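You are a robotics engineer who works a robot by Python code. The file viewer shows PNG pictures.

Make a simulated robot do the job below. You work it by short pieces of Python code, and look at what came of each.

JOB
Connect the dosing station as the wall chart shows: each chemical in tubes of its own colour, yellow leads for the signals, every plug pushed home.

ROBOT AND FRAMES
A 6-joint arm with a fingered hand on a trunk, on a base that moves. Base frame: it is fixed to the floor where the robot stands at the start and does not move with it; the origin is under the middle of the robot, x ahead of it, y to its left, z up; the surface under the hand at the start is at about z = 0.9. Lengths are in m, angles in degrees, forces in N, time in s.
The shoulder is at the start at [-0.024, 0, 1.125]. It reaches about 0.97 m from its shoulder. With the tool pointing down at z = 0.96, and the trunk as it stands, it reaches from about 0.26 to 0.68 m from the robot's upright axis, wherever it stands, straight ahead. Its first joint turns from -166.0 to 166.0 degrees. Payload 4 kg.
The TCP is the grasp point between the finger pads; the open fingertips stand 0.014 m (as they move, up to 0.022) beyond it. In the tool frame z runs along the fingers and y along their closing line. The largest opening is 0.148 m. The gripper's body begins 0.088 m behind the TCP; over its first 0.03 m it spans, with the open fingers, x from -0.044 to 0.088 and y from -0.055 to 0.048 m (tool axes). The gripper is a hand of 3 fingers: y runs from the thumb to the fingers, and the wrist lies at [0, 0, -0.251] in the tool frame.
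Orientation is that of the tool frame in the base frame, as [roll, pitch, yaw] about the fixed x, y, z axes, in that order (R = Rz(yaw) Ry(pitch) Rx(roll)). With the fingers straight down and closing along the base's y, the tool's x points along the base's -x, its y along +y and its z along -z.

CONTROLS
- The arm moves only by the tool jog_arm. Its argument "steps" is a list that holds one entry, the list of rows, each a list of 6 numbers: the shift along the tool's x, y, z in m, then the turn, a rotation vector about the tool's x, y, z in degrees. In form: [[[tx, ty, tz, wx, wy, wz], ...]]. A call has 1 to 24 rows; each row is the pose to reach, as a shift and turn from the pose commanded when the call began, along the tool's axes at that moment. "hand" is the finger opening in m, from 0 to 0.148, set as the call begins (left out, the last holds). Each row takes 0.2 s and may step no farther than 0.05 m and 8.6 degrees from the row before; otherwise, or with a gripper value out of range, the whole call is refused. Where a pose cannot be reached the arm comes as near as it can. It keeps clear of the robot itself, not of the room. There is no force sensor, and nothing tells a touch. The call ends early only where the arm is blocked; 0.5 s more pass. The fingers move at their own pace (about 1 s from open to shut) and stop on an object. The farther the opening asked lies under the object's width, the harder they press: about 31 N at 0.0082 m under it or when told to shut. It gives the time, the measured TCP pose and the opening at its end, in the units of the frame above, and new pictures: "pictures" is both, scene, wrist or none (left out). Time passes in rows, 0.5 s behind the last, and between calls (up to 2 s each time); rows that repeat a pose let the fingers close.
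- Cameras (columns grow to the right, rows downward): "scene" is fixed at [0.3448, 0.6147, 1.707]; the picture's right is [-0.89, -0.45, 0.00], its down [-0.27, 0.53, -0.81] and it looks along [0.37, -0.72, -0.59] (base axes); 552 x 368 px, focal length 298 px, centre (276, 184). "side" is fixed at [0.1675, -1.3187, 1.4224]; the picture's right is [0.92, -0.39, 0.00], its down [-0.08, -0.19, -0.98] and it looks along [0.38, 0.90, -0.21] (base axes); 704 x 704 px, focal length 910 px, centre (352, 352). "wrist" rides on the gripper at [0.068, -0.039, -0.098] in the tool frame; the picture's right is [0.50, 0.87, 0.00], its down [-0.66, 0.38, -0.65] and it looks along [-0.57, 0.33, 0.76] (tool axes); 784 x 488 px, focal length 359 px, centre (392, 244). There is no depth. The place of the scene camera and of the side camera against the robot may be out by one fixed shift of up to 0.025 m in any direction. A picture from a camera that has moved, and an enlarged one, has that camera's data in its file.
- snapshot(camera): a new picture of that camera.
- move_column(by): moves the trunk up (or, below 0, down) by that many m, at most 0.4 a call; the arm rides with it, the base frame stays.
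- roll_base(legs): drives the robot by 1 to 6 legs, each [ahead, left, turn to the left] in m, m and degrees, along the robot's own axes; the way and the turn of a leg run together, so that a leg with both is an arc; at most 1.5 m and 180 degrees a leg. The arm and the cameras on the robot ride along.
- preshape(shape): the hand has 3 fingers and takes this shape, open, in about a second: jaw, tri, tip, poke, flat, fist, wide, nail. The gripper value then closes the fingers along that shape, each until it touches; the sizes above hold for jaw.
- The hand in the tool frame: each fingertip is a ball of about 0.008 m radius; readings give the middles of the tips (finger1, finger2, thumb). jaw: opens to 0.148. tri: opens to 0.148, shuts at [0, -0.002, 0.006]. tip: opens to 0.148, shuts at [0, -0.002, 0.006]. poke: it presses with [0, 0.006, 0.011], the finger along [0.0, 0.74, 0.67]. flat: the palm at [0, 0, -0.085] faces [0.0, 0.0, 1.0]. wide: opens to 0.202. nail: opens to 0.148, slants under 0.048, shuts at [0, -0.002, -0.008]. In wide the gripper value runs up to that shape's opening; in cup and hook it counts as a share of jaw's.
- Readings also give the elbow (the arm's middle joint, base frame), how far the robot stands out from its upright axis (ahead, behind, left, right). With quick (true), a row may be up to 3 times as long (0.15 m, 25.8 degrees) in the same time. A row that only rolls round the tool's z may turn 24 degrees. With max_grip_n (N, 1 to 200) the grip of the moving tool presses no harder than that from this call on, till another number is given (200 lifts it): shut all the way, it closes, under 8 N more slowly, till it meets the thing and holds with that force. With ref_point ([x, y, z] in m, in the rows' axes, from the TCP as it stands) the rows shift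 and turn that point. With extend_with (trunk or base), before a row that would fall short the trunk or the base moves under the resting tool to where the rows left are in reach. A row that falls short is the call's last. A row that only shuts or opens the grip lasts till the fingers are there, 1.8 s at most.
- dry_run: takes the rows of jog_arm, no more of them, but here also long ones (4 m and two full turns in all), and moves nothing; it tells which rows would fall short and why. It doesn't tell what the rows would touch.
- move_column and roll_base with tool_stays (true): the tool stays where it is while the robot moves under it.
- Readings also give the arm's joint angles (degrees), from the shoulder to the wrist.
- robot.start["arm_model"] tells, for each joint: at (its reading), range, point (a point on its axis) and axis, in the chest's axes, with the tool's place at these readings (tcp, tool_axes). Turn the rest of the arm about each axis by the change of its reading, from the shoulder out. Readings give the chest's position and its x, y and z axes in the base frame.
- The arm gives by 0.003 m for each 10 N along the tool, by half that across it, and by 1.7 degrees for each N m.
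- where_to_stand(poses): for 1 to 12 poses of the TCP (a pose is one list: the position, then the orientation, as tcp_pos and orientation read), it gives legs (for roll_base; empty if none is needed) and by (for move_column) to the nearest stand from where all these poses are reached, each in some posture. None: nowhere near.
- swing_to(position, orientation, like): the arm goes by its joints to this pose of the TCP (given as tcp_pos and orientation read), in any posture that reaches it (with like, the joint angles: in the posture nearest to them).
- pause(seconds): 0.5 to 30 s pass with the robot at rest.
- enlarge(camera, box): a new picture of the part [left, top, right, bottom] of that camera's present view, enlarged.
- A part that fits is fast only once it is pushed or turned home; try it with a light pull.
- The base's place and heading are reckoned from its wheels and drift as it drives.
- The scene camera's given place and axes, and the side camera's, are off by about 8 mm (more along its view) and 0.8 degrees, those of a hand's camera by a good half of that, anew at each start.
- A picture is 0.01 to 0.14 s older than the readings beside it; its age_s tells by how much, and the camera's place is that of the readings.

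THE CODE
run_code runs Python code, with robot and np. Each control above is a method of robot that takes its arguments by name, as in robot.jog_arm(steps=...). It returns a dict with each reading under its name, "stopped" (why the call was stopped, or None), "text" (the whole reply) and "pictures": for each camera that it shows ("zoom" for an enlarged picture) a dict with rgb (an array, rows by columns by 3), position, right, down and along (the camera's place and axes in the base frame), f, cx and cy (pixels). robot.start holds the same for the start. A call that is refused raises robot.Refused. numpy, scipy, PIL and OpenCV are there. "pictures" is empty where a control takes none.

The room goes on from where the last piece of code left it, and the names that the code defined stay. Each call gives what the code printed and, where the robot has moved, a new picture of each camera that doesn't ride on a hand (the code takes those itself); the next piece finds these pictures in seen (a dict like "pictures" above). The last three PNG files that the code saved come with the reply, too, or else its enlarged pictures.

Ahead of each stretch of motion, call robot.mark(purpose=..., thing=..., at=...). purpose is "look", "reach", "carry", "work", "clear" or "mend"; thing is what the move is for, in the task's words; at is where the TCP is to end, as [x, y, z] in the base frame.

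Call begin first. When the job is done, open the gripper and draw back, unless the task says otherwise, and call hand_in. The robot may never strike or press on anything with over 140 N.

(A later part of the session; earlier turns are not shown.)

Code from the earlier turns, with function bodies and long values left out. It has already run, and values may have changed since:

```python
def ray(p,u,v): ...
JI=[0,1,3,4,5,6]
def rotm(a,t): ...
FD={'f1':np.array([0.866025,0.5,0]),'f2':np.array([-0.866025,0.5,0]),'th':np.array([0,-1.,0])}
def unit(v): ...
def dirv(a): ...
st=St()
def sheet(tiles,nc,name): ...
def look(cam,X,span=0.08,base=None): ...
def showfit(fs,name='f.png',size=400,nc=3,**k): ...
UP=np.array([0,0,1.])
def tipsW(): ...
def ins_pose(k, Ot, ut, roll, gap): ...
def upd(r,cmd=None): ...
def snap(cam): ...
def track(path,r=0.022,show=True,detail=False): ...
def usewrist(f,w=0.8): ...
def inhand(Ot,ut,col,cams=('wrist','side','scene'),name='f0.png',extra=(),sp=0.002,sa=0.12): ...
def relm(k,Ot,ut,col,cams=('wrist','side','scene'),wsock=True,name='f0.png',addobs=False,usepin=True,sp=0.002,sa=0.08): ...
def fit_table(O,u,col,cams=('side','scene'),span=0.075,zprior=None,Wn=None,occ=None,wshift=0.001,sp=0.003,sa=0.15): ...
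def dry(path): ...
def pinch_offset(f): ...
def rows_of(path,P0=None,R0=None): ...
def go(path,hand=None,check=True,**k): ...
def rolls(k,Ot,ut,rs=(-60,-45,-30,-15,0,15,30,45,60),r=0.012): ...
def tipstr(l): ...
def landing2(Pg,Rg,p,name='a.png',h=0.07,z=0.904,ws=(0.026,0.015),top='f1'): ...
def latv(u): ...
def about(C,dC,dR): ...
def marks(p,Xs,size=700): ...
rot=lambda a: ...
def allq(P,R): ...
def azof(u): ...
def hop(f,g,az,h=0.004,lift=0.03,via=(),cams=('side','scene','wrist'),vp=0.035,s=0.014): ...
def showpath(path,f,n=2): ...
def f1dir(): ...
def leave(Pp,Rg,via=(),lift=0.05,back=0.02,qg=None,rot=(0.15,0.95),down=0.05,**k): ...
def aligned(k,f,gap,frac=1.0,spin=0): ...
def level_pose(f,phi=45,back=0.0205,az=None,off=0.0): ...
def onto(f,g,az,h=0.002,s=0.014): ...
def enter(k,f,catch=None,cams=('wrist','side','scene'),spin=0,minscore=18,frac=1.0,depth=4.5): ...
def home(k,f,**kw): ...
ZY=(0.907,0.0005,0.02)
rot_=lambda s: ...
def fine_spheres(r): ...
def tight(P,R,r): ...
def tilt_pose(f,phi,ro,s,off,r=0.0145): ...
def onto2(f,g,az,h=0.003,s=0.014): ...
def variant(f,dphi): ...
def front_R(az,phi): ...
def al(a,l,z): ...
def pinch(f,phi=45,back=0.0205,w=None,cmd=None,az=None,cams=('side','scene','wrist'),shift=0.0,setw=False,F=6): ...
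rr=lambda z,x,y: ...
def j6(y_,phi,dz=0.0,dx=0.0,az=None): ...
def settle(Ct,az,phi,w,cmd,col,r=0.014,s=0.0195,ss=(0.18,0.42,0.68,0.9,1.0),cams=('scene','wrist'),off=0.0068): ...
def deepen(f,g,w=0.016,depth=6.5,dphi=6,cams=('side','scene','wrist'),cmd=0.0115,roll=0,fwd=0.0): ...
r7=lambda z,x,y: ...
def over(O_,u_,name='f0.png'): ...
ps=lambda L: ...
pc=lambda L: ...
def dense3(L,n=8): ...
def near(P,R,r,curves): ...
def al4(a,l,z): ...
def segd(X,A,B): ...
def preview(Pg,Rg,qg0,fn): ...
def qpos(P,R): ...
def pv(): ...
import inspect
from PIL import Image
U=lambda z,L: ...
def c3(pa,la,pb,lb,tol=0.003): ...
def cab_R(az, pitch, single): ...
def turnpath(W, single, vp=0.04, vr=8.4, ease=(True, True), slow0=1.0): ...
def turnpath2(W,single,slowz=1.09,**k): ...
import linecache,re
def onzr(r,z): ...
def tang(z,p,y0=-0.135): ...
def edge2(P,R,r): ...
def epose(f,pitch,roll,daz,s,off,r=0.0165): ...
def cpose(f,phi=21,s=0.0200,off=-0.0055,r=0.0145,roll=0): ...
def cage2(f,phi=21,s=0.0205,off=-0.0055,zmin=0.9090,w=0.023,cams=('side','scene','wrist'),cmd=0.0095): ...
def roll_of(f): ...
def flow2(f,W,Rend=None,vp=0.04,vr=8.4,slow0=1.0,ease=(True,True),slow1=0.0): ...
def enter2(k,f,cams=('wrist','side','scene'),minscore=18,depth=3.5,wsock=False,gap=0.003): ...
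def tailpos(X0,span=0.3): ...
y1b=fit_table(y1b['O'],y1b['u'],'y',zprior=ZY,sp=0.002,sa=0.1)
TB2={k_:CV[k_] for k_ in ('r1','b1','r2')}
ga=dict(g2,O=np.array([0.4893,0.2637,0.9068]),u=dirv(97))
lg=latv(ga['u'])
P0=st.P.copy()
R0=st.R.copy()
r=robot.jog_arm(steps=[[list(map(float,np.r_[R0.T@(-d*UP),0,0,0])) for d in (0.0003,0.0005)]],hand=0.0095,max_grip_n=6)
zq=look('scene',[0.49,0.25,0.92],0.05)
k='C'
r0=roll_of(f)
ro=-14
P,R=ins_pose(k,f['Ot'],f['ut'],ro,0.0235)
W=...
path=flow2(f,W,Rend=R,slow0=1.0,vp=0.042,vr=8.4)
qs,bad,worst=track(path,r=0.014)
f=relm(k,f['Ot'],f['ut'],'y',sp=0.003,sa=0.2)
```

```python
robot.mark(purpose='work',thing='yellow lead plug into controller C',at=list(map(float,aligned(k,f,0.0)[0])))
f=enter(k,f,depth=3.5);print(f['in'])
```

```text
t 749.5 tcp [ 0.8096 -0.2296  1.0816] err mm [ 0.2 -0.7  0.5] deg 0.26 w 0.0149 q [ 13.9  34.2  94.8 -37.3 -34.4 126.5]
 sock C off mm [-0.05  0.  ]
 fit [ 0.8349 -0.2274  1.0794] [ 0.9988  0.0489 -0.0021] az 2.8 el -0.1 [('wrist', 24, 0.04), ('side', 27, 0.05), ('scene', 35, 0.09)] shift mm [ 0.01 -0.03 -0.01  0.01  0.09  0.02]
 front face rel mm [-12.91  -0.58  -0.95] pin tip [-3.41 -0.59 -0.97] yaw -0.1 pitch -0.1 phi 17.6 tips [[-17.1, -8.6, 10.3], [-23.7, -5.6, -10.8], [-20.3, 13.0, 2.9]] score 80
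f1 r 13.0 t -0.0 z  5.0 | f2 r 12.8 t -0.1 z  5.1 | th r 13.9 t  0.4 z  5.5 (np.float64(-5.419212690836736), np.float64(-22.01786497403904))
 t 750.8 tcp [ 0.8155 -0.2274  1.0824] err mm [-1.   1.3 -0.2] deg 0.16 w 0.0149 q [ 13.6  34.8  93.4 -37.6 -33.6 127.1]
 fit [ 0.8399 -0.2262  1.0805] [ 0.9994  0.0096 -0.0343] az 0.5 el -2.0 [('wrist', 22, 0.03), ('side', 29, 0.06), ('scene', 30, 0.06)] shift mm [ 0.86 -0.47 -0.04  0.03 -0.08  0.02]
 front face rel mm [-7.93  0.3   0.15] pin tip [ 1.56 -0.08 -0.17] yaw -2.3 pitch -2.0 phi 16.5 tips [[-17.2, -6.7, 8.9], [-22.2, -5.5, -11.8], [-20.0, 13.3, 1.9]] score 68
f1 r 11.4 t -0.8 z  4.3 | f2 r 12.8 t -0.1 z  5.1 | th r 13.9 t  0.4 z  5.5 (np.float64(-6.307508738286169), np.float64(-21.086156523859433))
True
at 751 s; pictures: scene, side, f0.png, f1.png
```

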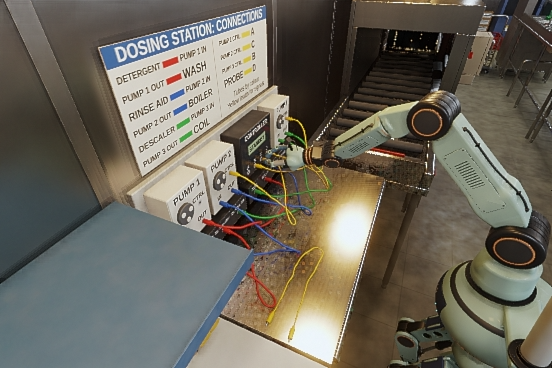

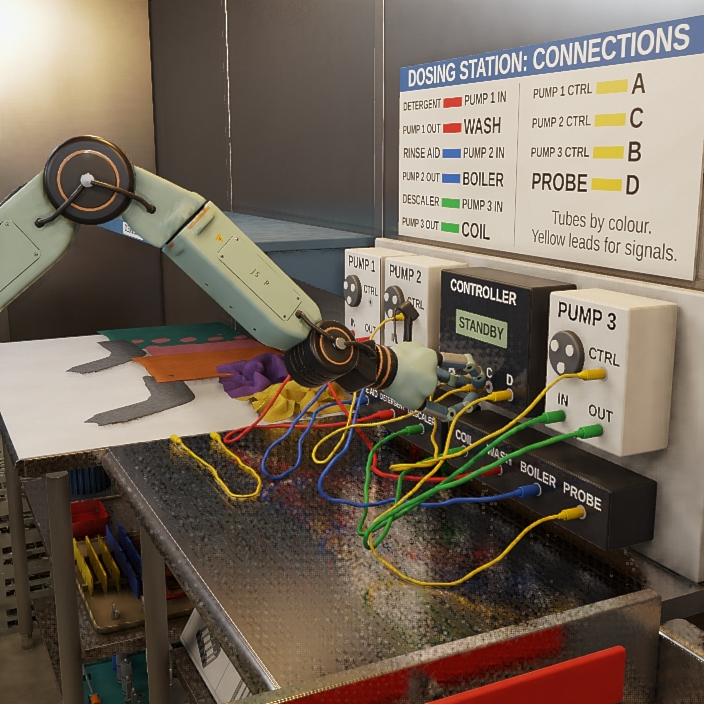

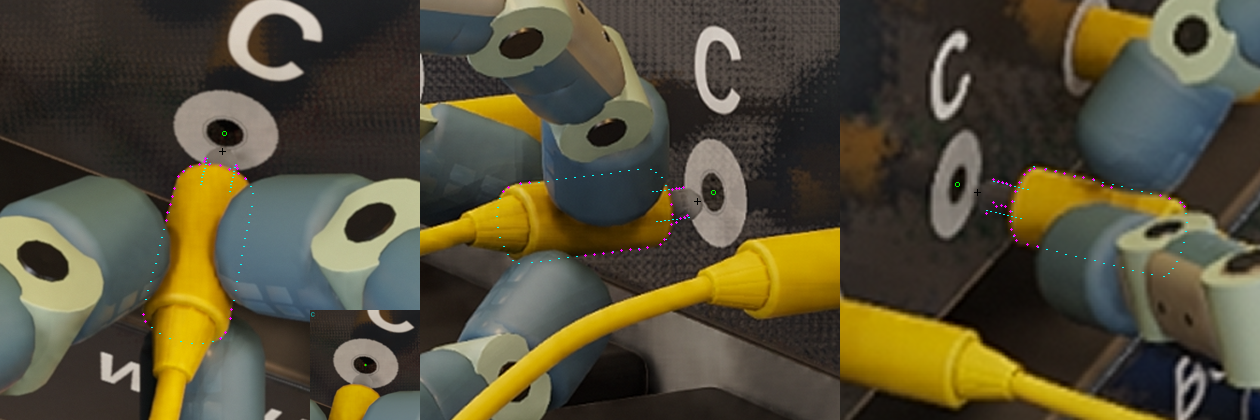

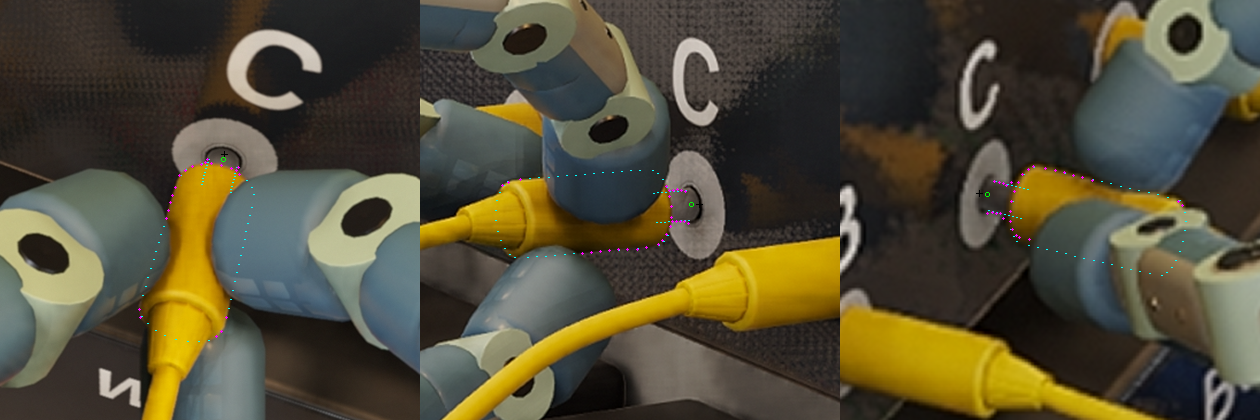

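```python
f=home(k,f,tilt=1.0)
```

```text
t 752.7 tcp [ 0.8258 -0.2275  1.0826] err mm [-7.  -0.8  0.4] deg 0.12 w 0.0162 q [ 13.2  36.5  90.9 -36.5 -33.5 126.5]
f1 r 10.3 t -0.1 z  3.3 | f2 r 10.4 t -0.9 z  3.0 | th r 12.1 t  0.4 z  3.7
 fit [ 0.8478 -0.2261  1.0808] [ 0.9971  0.0312 -0.0699] az 1.8 el -4.0 [('wrist', 12, 0.04), ('side', 16, 0.09), ('scene', 17, 0.14)] shift mm [ 0.91 -0.63 -0.04  0.04 -0.07  0.05]
 front face rel mm [-0.04 -0.    0.37] pin tip [ 9.43 -0.18 -0.3 ] yaw -1.1 pitch -4.0 phi 13.1 tips [[-16.6, -6.6, 7.5], [-20.8, -5.3, -9.6], [-18.9, 11.5, 1.6]] score 50
 t 753.8 tcp [ 0.8234 -0.228   1.0828] err mm [9.  0.1 0.3] deg 0.05 w 0.0154 q [ 13.3  35.8  92.3 -35.9 -34.1 125.8]
f1 r 12.3 t -0.3 z  4.9 | f2 r 13.4 t -0.9 z  3.5 | th r 14.6 t -0.5 z  5.1
 fit [ 0.8477 -0.2262  1.0806] [ 0.9993  0.0073 -0.0366] az 0.4 el -2.1 [('wrist', 20, 0.05), ('side', 20, 0.04), ('scene', 22, 0.07)] shift mm [-0.19 -0.13 -0.01  0.03 -0.03 -0.12]
 front face rel mm [-0.15 -0.02  0.19] pin tip [ 9.34 -0.43 -0.16] yaw -2.5 pitch -2.1 phi 15.4 tips [[-16.5, -8.3, 9.7], [-23.4, -7.3, -11.3], [-20.5, 13.4, 1.7]] score 74
DONE C 18
at 754 s; pictures: scene, side, f0.png
```

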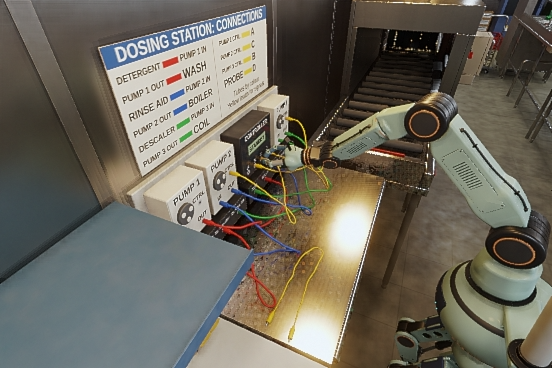

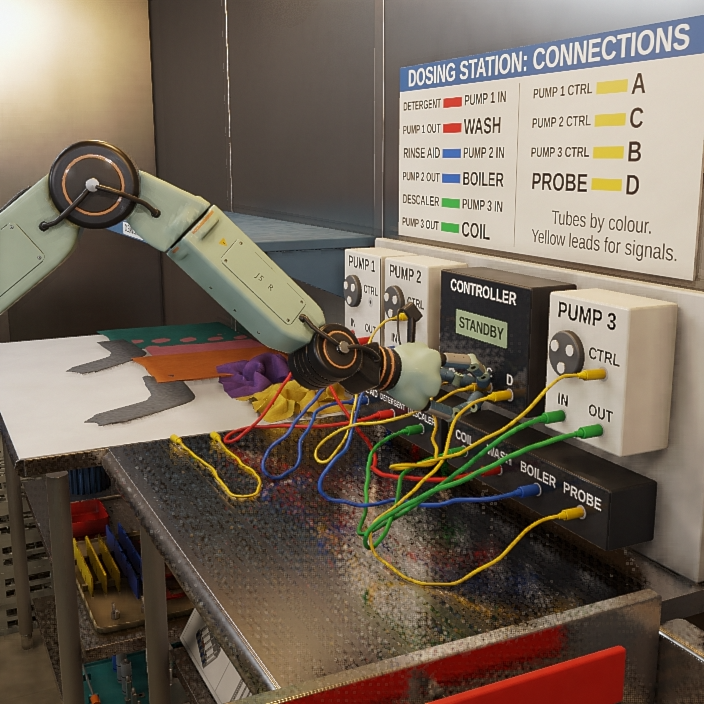

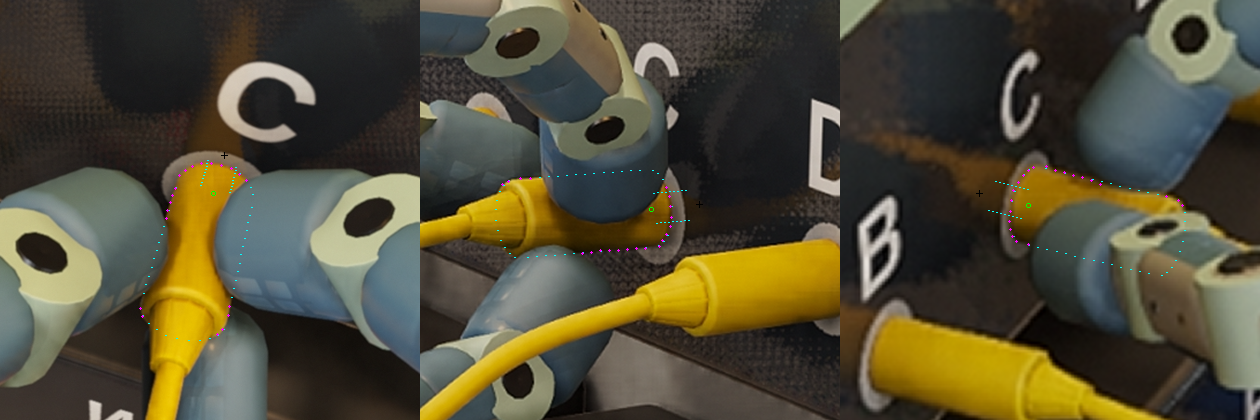

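```python
y1a=fit_table(np.array([0.4895,0.265,0.9068]),dirv(98),'y',zprior=ZY,sp=0.003,sa=0.1);y1b=fit_table(y1b['O'],y1b['u'],'y',zprior=ZY,sp=0.003,sa=0.1);showfit([y1a,y1b],'b.png',380,4)
st.target='C';PH=52
KO=np.array([0.002,0,0])
Pg,Rg=level_pose(dict(y1b,O=y1b['O']+KO),PH,0.0195);print(allq(Pg,Rg),near(Pg,Rg,0.02,TB2))
via=[np.array([0.66,-0.13,1.24]),np.array([0.55,0.18,1.14])]
path,bad,worst=leave(Pg+0.028*UP,Rg,via=via,lift=0.04,back=0.02,rot=(0.12,0.95),vr=8.45)
for i in range(0,len(path),2): print(path[i][0],np.round(st.planq[i][JI]),np.round(path[i][1][:,2],2),np.round(path[i][0]-0.251*path[i][1][:,2],2),near(*path[i],0.02,TB2))
print(np.round(f1dir(),2))
z1=look('side',[0.68,-0.1,1.02],0.36);z2=look('scene',[0.68,-0.1,1.02],0.40)
sheet([marks(z1,[]),marks(z2,[])],2,'a.png')
```

```text
fit [0.4902 0.2647 0.9066] [-0.1297  0.9915 -0.0114] az 97.5 el -0.7 [('side', 43, 0.04), ('scene', 56, 0.09)] shift mm [ 0.02 -0.03  0.06  0.  ]
  score 96
 fit [0.562  0.2533 0.9067] [-0.0061  1.     -0.0078] az 90.3 el -0.4 [('side', 40, 0.03), ('scene', 53, 0.36)] shift mm [ 0.04 -0.03  0.1   0.04]
  score 71
[[-22, 41, 90, 55, 40, -52], [-22, 41, 90, -125, -40, 128]] [('f2pip', 'r1', -0.003, [-3, -11, 2]), ('f2dip', 'r1', -0.004, [-3, -2, 7]), ('f2prox', 'r1', 0.003, [12, 1, -12])]
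Traceback (most recent call last):
  File "code199", line 8, in leave
    path=plan(Pp,Rg,ctrl=[st.P+lift*f1dir()-back*NP,st.P+1.5*lift*f1dir()-2*back*NP]+list(via)+[Pp+down*UP],qg=qg,rot=rot,slow0=1.5,**k);qs,bad,worst=track(path);return path,bad,worst
                                                                                                                                                      ~~~~~^^^^^^
  File "code18", line 36, in clearance
    for k,v in clear_of(X,rad).items():
               ~~~~~~~~^^^^^^^
  File "code78", line 5, in clear_of
    res=_clear_of(X,rad)
  File "code18", line 24, in clear_of
    rr=np.hypot(t-S0[k]@TP()-PH[0],z-PH[1])-PH[2];aa=-a-PH[3];res['head'+k]=(np.hypot(max(rr,0),max(aa,0))+min(max(rr,aa),0))-rad
                             ~~^^^
TypeError: 'int' object is not subscriptable
at 754 s; pictures: b.png
```

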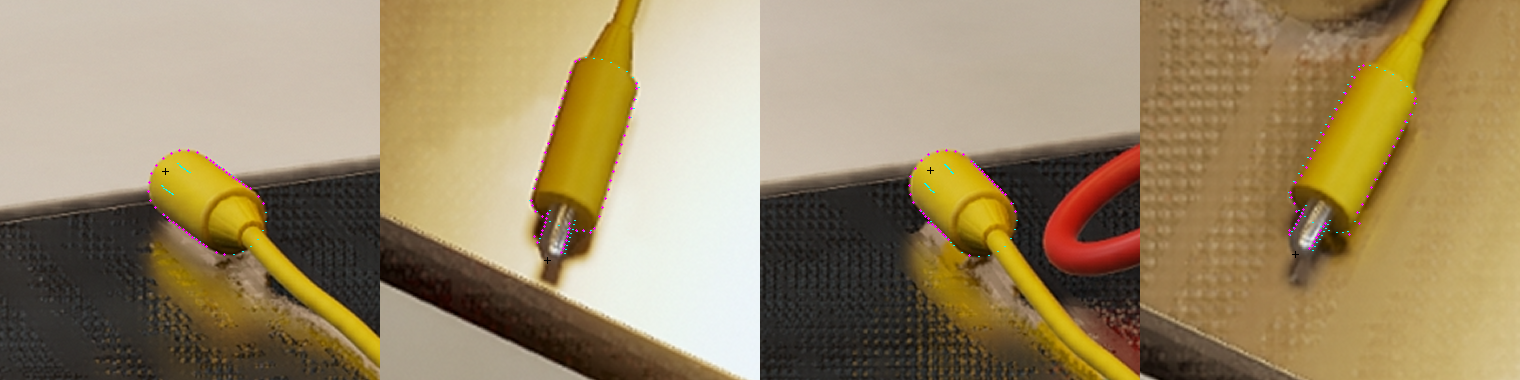

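```python
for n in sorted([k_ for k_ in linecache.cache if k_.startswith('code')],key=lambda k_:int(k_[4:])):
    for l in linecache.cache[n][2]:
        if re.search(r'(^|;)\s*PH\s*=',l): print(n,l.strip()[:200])
import dis,builtins,types
used=set()
def walk(c):
    for i in dis.get_instructions(c):
        if i.opname=='LOAD_GLOBAL': used.add(i.argval)
    for x in c.co_consts:
        if isinstance(x,types.CodeType): walk(x)
for n,v in list(globals().items()):
    if inspect.isfunction(v) and v.__code__.co_filename.startswith('code') and n!='walk': walk(v.__code__)
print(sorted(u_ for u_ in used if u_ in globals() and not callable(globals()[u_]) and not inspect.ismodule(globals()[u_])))
```

```text
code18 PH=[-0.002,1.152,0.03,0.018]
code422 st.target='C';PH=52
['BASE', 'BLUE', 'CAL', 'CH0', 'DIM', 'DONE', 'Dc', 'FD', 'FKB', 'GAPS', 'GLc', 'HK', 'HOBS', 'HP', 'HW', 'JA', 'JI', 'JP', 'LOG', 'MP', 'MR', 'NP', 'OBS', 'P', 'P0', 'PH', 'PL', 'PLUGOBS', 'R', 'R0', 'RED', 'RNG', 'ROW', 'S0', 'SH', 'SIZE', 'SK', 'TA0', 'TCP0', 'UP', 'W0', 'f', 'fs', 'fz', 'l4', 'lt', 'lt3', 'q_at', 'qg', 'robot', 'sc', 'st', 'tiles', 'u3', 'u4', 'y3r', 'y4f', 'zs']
at 754 s; pictures: none, as the robot has not moved
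```

```python
PH=[-0.002,1.152,0.03,0.018];phi1=52
path,bad,worst=leave(Pg+0.028*UP,Rg,via=via,lift=0.04,back=0.02,rot=(0.12,0.95),vr=8.45)
for i in range(0,len(path),2): print(path[i][0],np.round(st.planq[i][JI]),np.round(path[i][1][:,2],2),np.round(path[i][0]-0.251*path[i][1][:,2],2),near(*path[i],0.02,TB2))
print(np.round(f1dir(),2))
z1=look('side',[0.68,-0.1,1.02],0.36);z2=look('scene',[0.68,-0.1,1.02],0.40)
sheet([marks(z1,[]),marks(z2,[])],2,'a.png')
```

```text
rows 20 q end [ -22.   39.   90. -127.  -42.  132.] min|J6| 34 bad [] clear {'panel': (0.0073, 'f1tip', 0), 'plugD': (0.0142, 'f2tip', 1), 'tubeD': (0.0038, 'f2pip', 1), 'plugB': (0.0092, 'thdip', 0), 'tubeB': (0.0144, 'thdip', 0), 'table': (0.0209, 'thtip', 19)}
[ 0.82   -0.2323  1.0881] [ 14.  35.  93. -36. -34. 126.] [ 0.95  0.1  -0.28] [ 0.58 -0.26  1.16] []
[ 0.795  -0.2368  1.1152] [ 16.  30.  97. -42. -35. 127.] [ 0.95  0.13 -0.29] [ 0.56 -0.27  1.19] []
[ 0.7464 -0.1893  1.1426] [ 15.  21. 104. -59. -36. 128.] [ 0.9   0.26 -0.35] [ 0.52 -0.26  1.23] []
[ 0.7019 -0.1221  1.1515] [ 12.  15. 110. -70. -37. 128.] [ 0.83  0.39 -0.4 ] [ 0.49 -0.22  1.25] []
[ 0.6632 -0.0508  1.1468] [  7.  12. 113. -80. -38. 129.] [ 0.72  0.51 -0.46] [ 0.48 -0.18  1.26] []
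[0.6296 0.0213 1.1302] [  1.  11. 114. -88. -39. 130.] [ 0.59  0.62 -0.52] [ 0.48 -0.13  1.26] []
[0.6013 0.092  1.1018] [ -6.  14. 112. -97. -39. 130.] [ 0.43  0.69 -0.58] [ 0.49 -0.08  1.25] []
[0.5793 0.1583 1.0604] [ -13.   21.  106. -107.  -40.  131.] [ 0.26  0.72 -0.65] [ 0.51 -0.02  1.22] []
[0.566  0.2136 1.0032] [ -19.   30.   98. -118.  -41.  131.] [ 0.09  0.68 -0.73] [0.54 0.04 1.19] []
[0.564  0.2356 0.954 ] [ -22.   37.   91. -127.  -42.  132.] [ 0.01  0.62 -0.78] [0.56 0.08 1.15] []
[ 0.03 -0.63  0.77]
at 754 s; pictures: a.png
```

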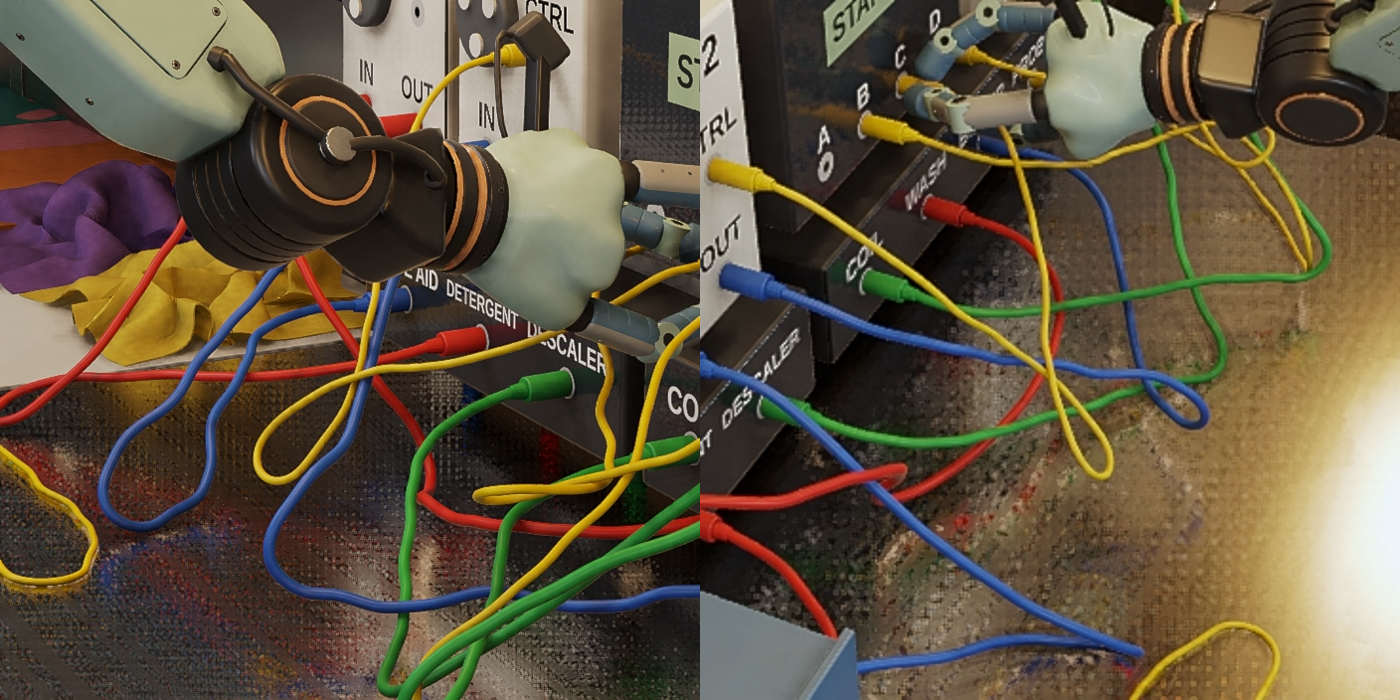

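```python
robot.mark(purpose='reach',thing='yellow lead plug for controller A',at=list(map(float,Pg)))
go(path,hand=0.024,max_grip_n=15);st.target=None;Wn=snap('wrist')
f=fit_table(y1b['O'],y1b['u'],'y',cams=('side','scene','wrist'),zprior=ZY,Wn=Wn,sp=0.0015,sa=0.06,wshift=0.002)
gw=fit_table(y1a['O'],y1a['u'],'y',cams=('side','scene','wrist'),zprior=ZY,Wn=Wn,sp=0.0015,sa=0.06,wshift=0.002)
showfit([f,gw],'f0.png',380,3);Pg,Rg=level_pose(f,phi1,0.0195);landing2(Pg,Rg,Wn,ws=(0.024,0.015))
for x in (f,gw):
    for j,p in enumerate(x['pics']):
        if p['cam']=='wrist': print('wrist shift',np.round((x['sh'][j][0]*p['right']+x['sh'][j][1]*p['down'])*1e3,2),np.round(p['along'],2))
```

```text
t 758.3 tcp [0.5639 0.236  0.9413] err mm [-0.2 -0.8 -0.5] deg 0.25 w 0.0228 q [ -22.2   38.7   90.  -127.4  -42.2  131.7]
 fit [0.562  0.253  0.9068] [-0.0066  1.     -0.0055] az 90.4 el -0.3 [('side', 40, 0.03), ('scene', 32, 0.1), ('wrist', 37, 0.09)] shift mm [ 0.04 -0.02  0.1   0.01  0.42 -0.76]
  score 84
 fit [0.4902 0.2647 0.9066] [-0.1382  0.9904 -0.0032] az 97.9 el -0.2 [('side', 43, 0.04), ('scene', 55, 0.1), ('wrist', 31, 0.09)] shift mm [ 0.06  0.04 -0.05  0.05  0.65 -0.77]
  score 118
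wrist shift [-0.29  0.81  0.01] [ 0.56  0.21 -0.8 ]
wrist shift [-0.18  0.98  0.13] [ 0.56  0.21 -0.8 ]
at 758 s; pictures: scene, side, f0.png, a.png
```

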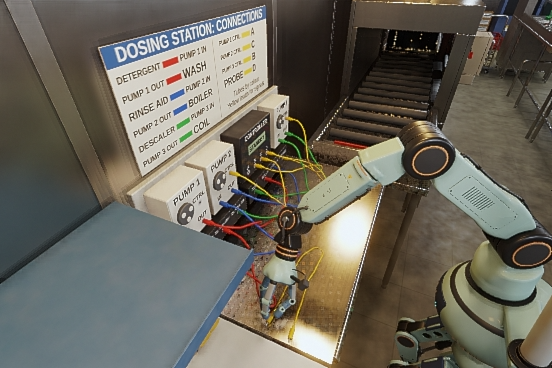

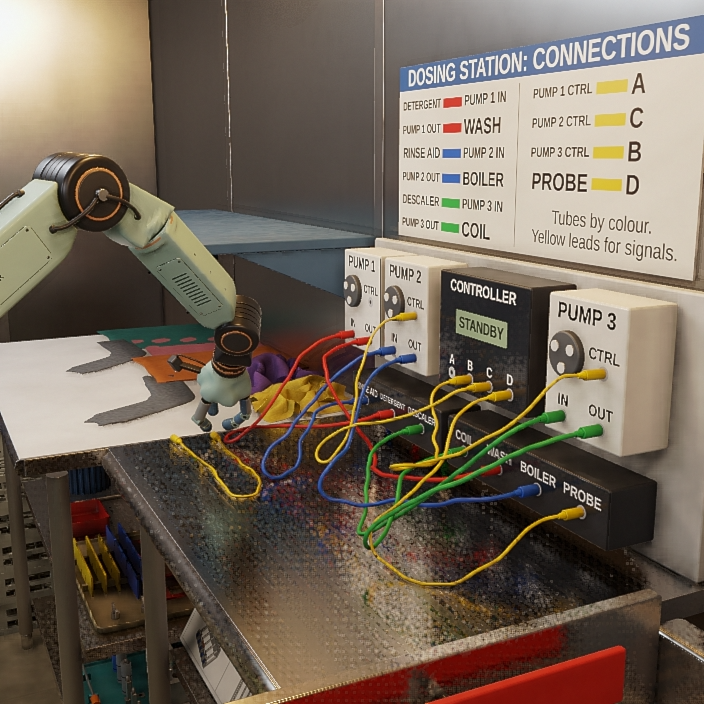

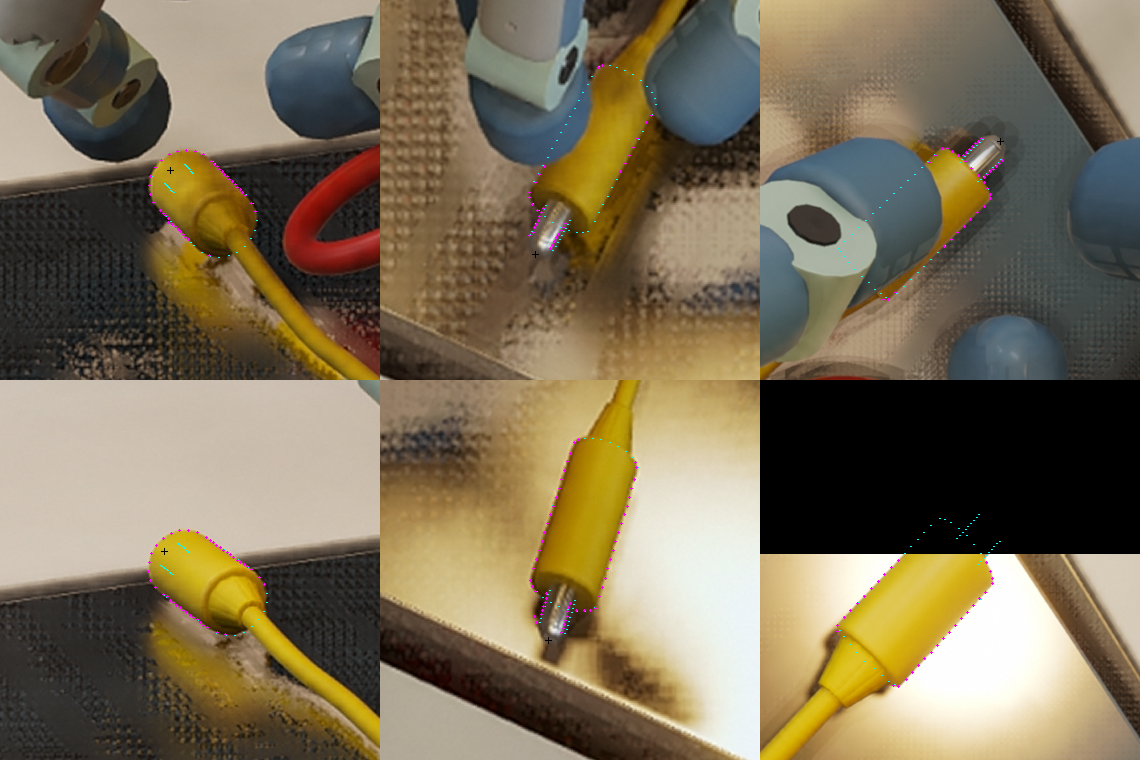

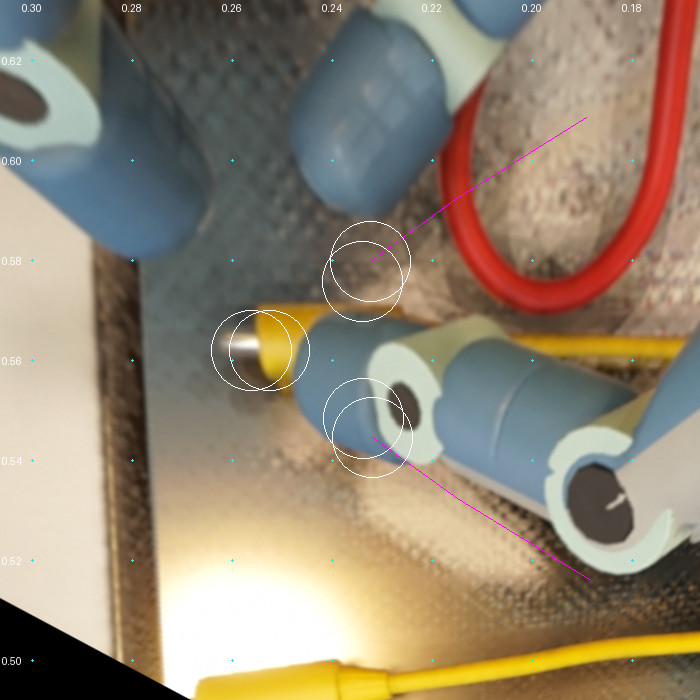

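```python
g=dict(gw,O=np.array([0.4910,0.2647,0.9068]),u=dirv(97.7));usewrist(f,0.6)
f=pinch(f,phi=phi1,back=0.0195)
if pinch_offset(f)[0]<3.2 and f['score']>25:
    P=onto(f,g,98,s=0.018)[0]
    robot.mark(purpose='carry',thing='yellow lead plug: rest it on its twin for a deeper grip',at=list(map(float,P)))
    f=hop(f,g,98,h=0.004,lift=0.035,s=0.018,vp=0.035,cams=('scene','wrist'));print('pitch',np.degrees(np.arcsin(-st.R[2,2])),np.round(tipsW(),4))
    zq=look('scene',[0.49,0.25,0.92],0.05);Image.fromarray(zq['rgb']).resize((1104,736)).save('a.png')
    zw=look('wrist',[0.494,0.24,0.915],0.06);Image.fromarray(zw['rgb']).save('b.png')
```

```text
t 759.2 tcp [0.5611 0.236  0.9204] err mm [-0.9 -0.4  1.8] deg 0.22 w 0.0228 q [ -22.2   40.5   90.7 -124.8  -40.7  128.5]
  open [[2.1, 1.0, 21.5], [-20.2, -15.7, 3.1], [-20.6, 17.2, 2.6]]
 t 760.3 tcp [0.5615 0.2352 0.918 ] err mm [-0.4 -0.8  0.9] deg 0.06 w 0.0137 q [ -22.1   40.8   90.7 -124.6  -40.6  128. ]
f1 r 10.1 t  0.1 z  3.6 | f2 r 13.2 t -2.9 z  4.5 | th r 13.3 t  0.0 z  4.2 [0.9214 0.9119 0.9106]
 fit [0.5609 0.2533 0.9065] [-0.0468  0.9989  0.0017] az 92.7 el 0.1 [('side', 9, 0.05), ('scene', 20, 0.1), ('wrist', 15, 0.02)] shift mm [ 0.06 -0.13 -0.03 -0.01 -0.29 -0.18]
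  score 37
[[-7.9, -0.3, 14.9], [-19.1, -12.6, 5.4], [-20.3, 11.8, 4.1]] (np.float64(4.782464559338449), np.float64(-19.66300929971926))
at 760 s; pictures: scene, side, f0.png
```

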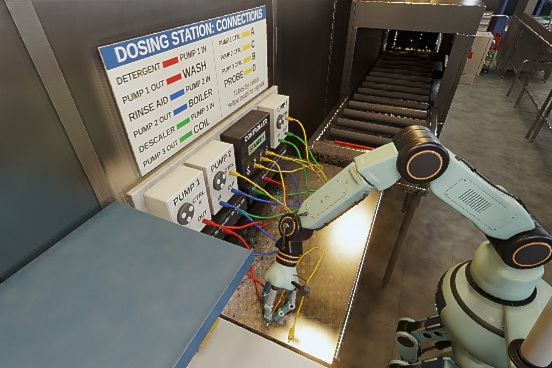

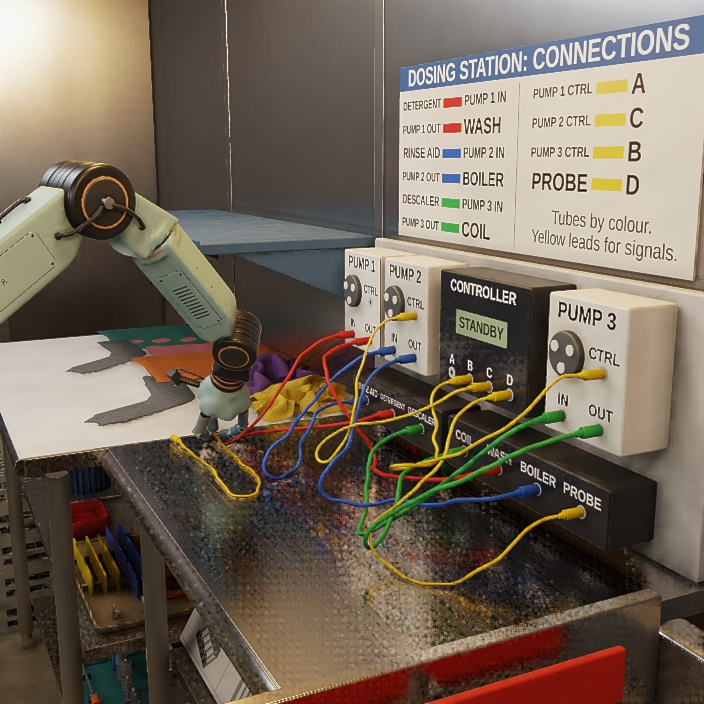

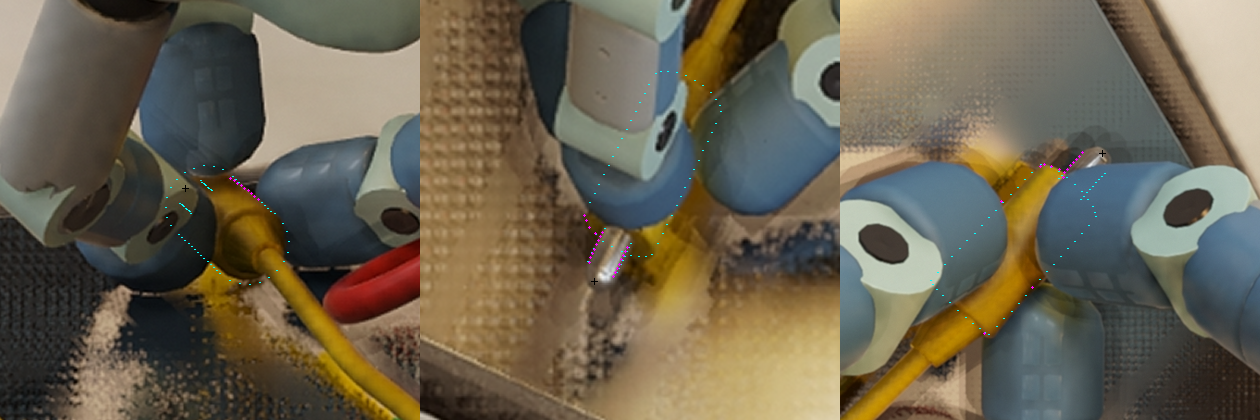

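```python
P=onto(f,g,98,s=0.018)[0]
robot.mark(purpose='carry',thing='yellow lead plug: rest it on its twin for a deeper grip',at=list(map(float,P)))
f=hop(f,g,98,h=0.004,lift=0.028,s=0.018,vp=0.04,cams=('scene','wrist'));print('pitch',np.degrees(np.arcsin(-st.R[2,2])),np.round(tipsW(),4))
zq=look('scene',[0.49,0.25,0.92],0.05);Image.fromarray(zq['rgb']).resize((1104,736)).save('a.png')
zw=look('wrist',[0.494,0.24,0.915],0.06);Image.fromarray(zw['rgb']).save('b.png')
```

```text
rows 4 q end [ -26.   34.  101. -122.  -39.  123.] min|J6| 39 bad [] clear {'table': (0.0141, 'thtip', 0)}
 t 761.7 tcp [0.493  0.2499 0.9315] err mm [ 0.   1.5 -4. ] deg 0.53 w 0.0129 q [ -26.3   34.5  101.3 -121.8  -38.3  122.8]
f1 r 10.1 t  0.1 z  3.6 | f2 r 12.5 t -1.7 z  5.7 | th r 14.4 t -0.6 z  4.9 [0.9348 0.9241 0.9229]
 fit [0.4902 0.2685 0.9216] [-0.1546  0.9782  0.1387] az 99.0 el 8.0 [('scene', 21, 0.07), ('wrist', 18, 0.07)] shift mm [-0.58 -0.43 -0.05 -0.09]
 in hand [0.0081 0.0035 0.0193] [0.7804 0.3803 0.4963] phi 60.2 tips [[-6.7, -0.5, 14.4], [-19.3, -11.5, 5.2], [-20.7, 12.5, 4.2]] score 30
(np.float64(4.719267943446682), np.float64(-19.98429676131096)) anvil rel [-16.   -0.2  -1.2   1.3]
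pitch 52.189675908811296 [[0.4921 0.26   0.9348]
 [0.5047 0.2507 0.9241]
 [0.4812 0.2457 0.9229]]
at 762 s; pictures: scene, side, f1.png, a.png, b.png
```

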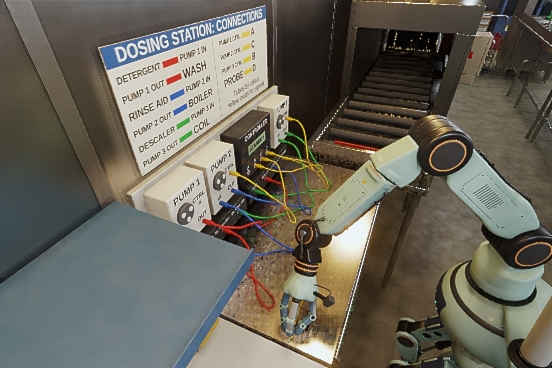

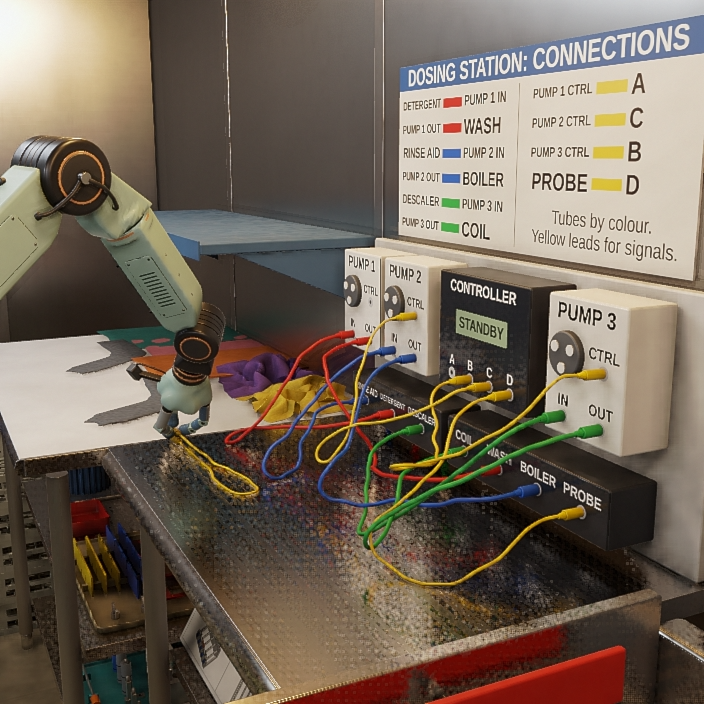

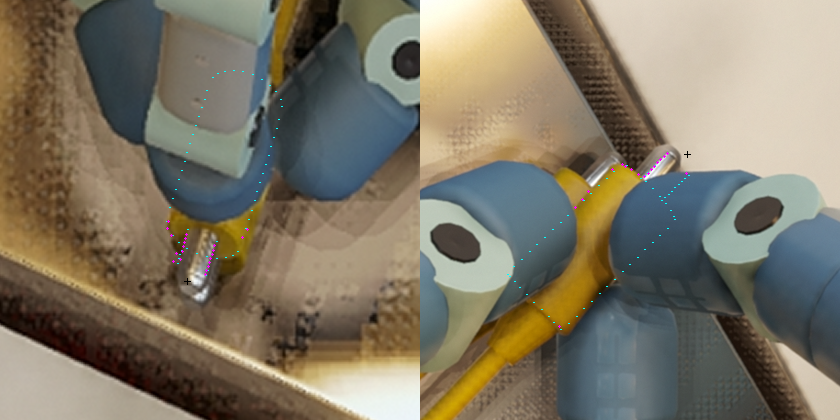

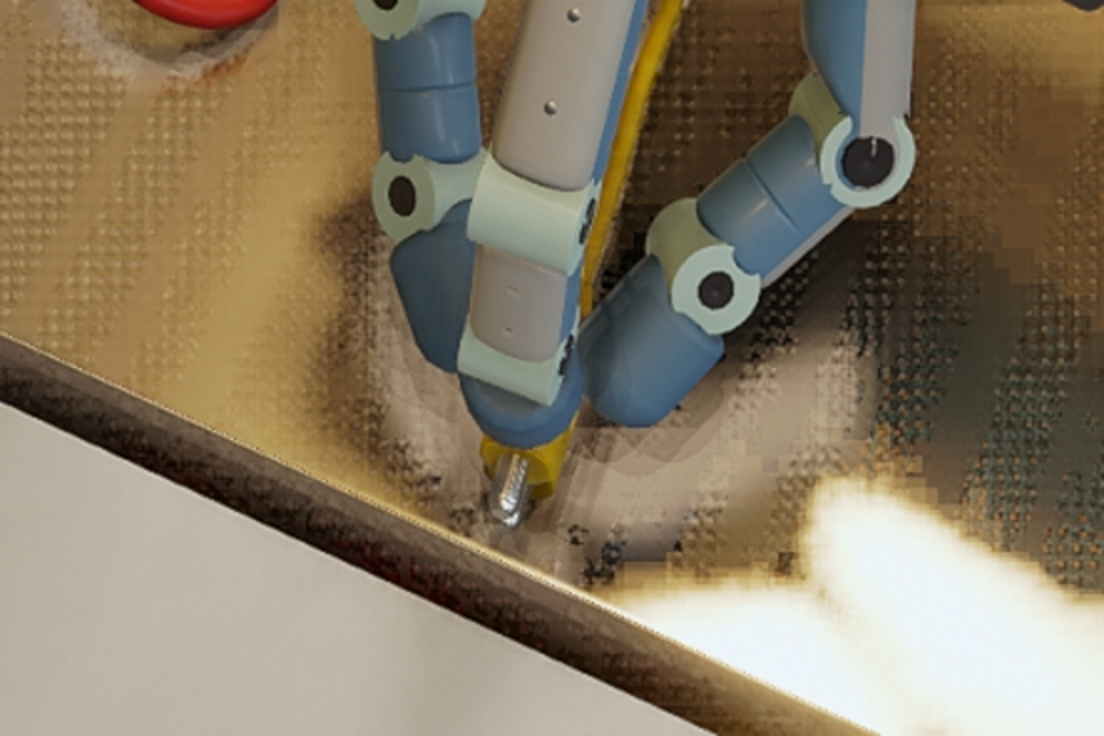

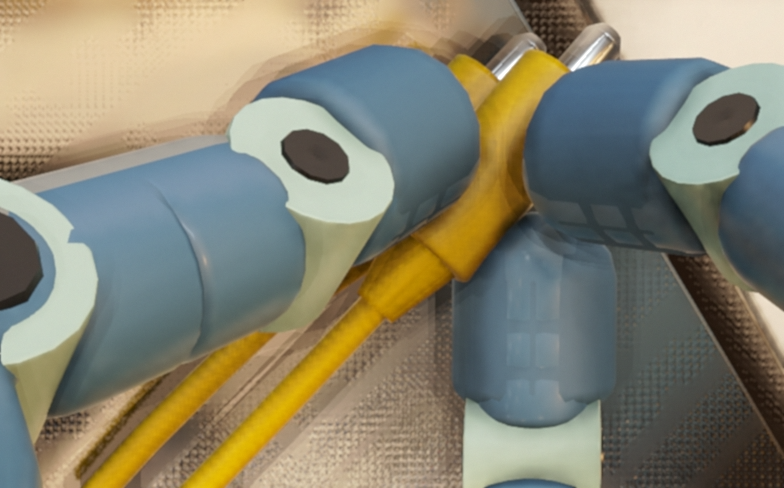

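```python
Oh=onzr(ray(zq,516/2,458/2),0.9208);Ph=onzr(ray(zq,505/2,505/2),0.9212);ua=dirv(97.7);lg=latv(ua);Oa=np.array([0.4902,0.2647,0.9068])
C=Oh-0.02*dirv(99);off=np.array([(C-Oa)@ua,(C-Oa)@lg]);print(Oh,azof(Ph-Oh),'pinch point rel anvil',np.round(off*1e3,1))
r=robot.pause(seconds=0.5) if False else None
T=tipsW();Cc=(T[1]+T[2])/2;uh=dirv(99);lt_=latv(uh)
lat=float(np.clip(off[1],-0.003,0.003));tot=Cc[2]-0.9132
path=[about(Cc,-lat*lg*min(1,2*s_)-tot*s_*UP+0.0005*s_*uh,rotm(lt_,-np.radians(30*s_))) for s_ in (0.2,0.45,0.7,0.9,1.0)];Rl=path[-1][1]
robot.mark(purpose='reach',thing='yellow lead plug (deeper grip)',at=list(map(float,path[-1][0])))
r=robot.jog_arm(steps=[rows_of(path)],hand=0.0175,max_grip_n=2);print(tipstr(r),r['width'],r['time'])
r=robot.jog_arm(steps=[[list(map(float,np.r_[Rl.T@(-d_*UP),0,0,0])) for d_ in (0.0003,0.0005)]],hand=0.0095,max_grip_n=6);upd(r)
print(tipstr(st.r),st.r['width'],st.r['time'],np.round(tipsW()[:,2],4))
f=inhand(np.array([0.0065,0.002,0.022]),unit([0.33,0.15,0.93]),'y',cams=('scene','wrist'),name='f1.png');print(pinch_offset(f))
zq=look('scene',[0.49,0.25,0.92],0.05);Image.fromarray(zq['rgb']).resize((1104,736)).save('a.png')
```

```text
[0.4894 0.2683 0.9208] 102.34235340130093 pinch point rel anvil [-16.3  -0.1]
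f1 r 13.5 t -0.8 z  4.3 | f2 r 15.5 t -1.7 z  4.1 | th r 16.7 t  0.2 z  5.2 0.017 763.2
f1 r 12.3 t -1.0 z  4.2 | f2 r 12.0 t -0.8 z  5.5 | th r 13.0 t  0.2 z  4.5 0.0151 764.3 [0.9311 0.9139 0.914 ]
 fit [0.4898 0.2682 0.9192] [-0.1064  0.9936 -0.0376] az 96.1 el -2.2 [('scene', 32, 0.22), ('wrist', 21, 0.04)] shift mm [-0.31 -0.17 -0.03 -0.04]
 in hand [0.006  0.002  0.0209] [0.2958 0.1679 0.9404] phi 19.9 tips [[-13.6, -0.5, 11.4], [-18.4, -11.8, -5.9], [-19.6, 10.4, -5.9]] score 36
(np.float64(-5.88903042672377), np.float64(-19.018803625944077))
at 764 s; pictures: scene, side, f1.png, a.png
```

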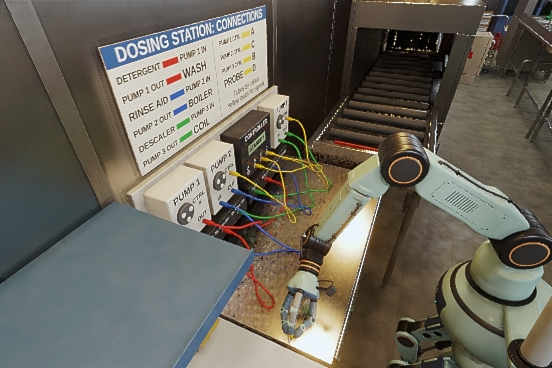

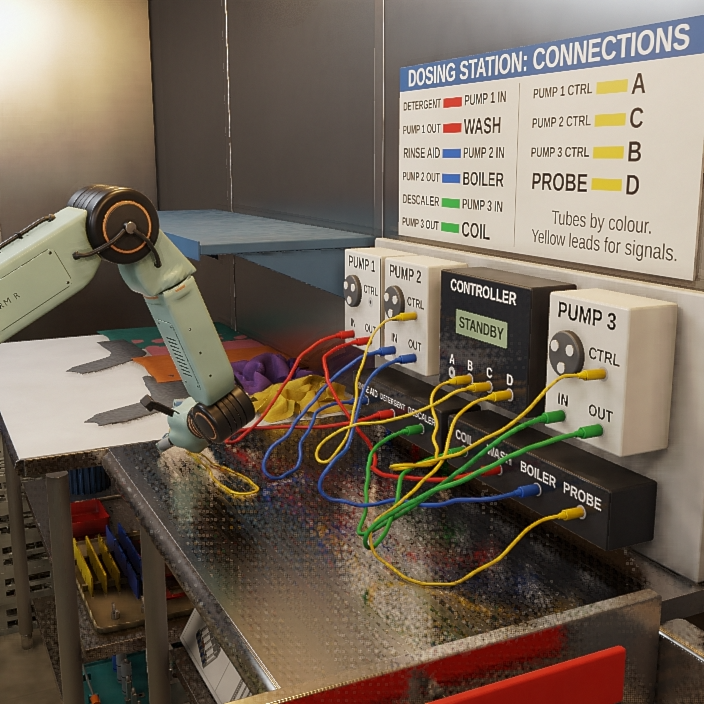

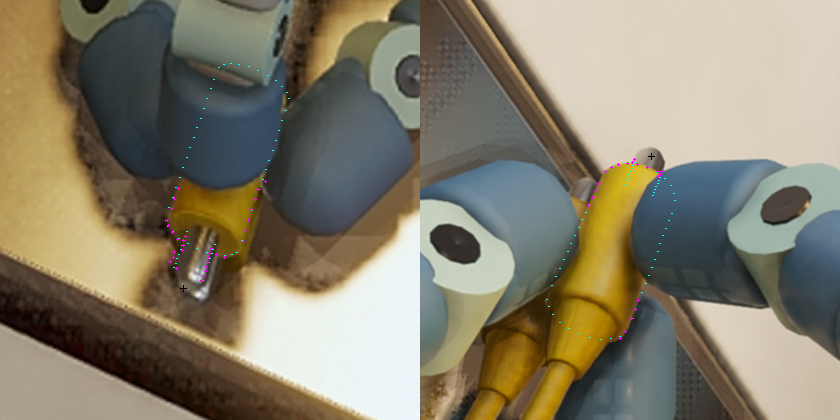

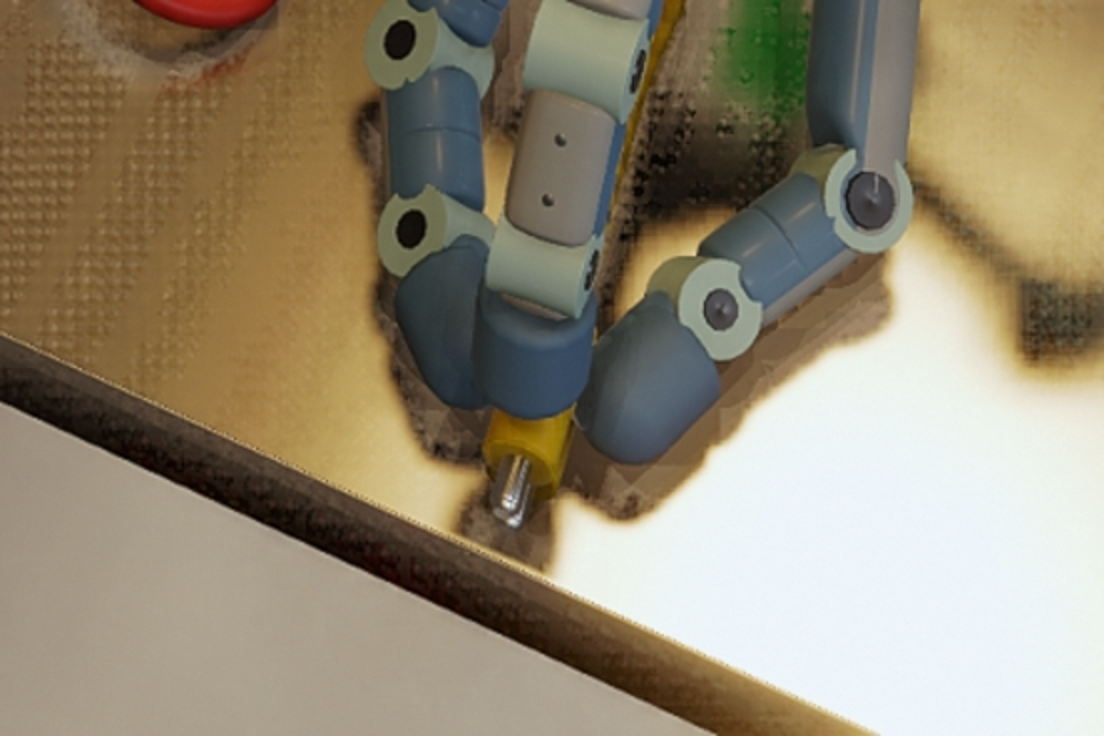

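```python
z1=look('side',[0.68,-0.1,1.0],0.36);z2=look('scene',[0.68,-0.1,1.0],0.40)
sheet([marks(z1,[]),marks(z2,[])],2,'a.png')
```

```text
at 764 s; pictures: a.png
```

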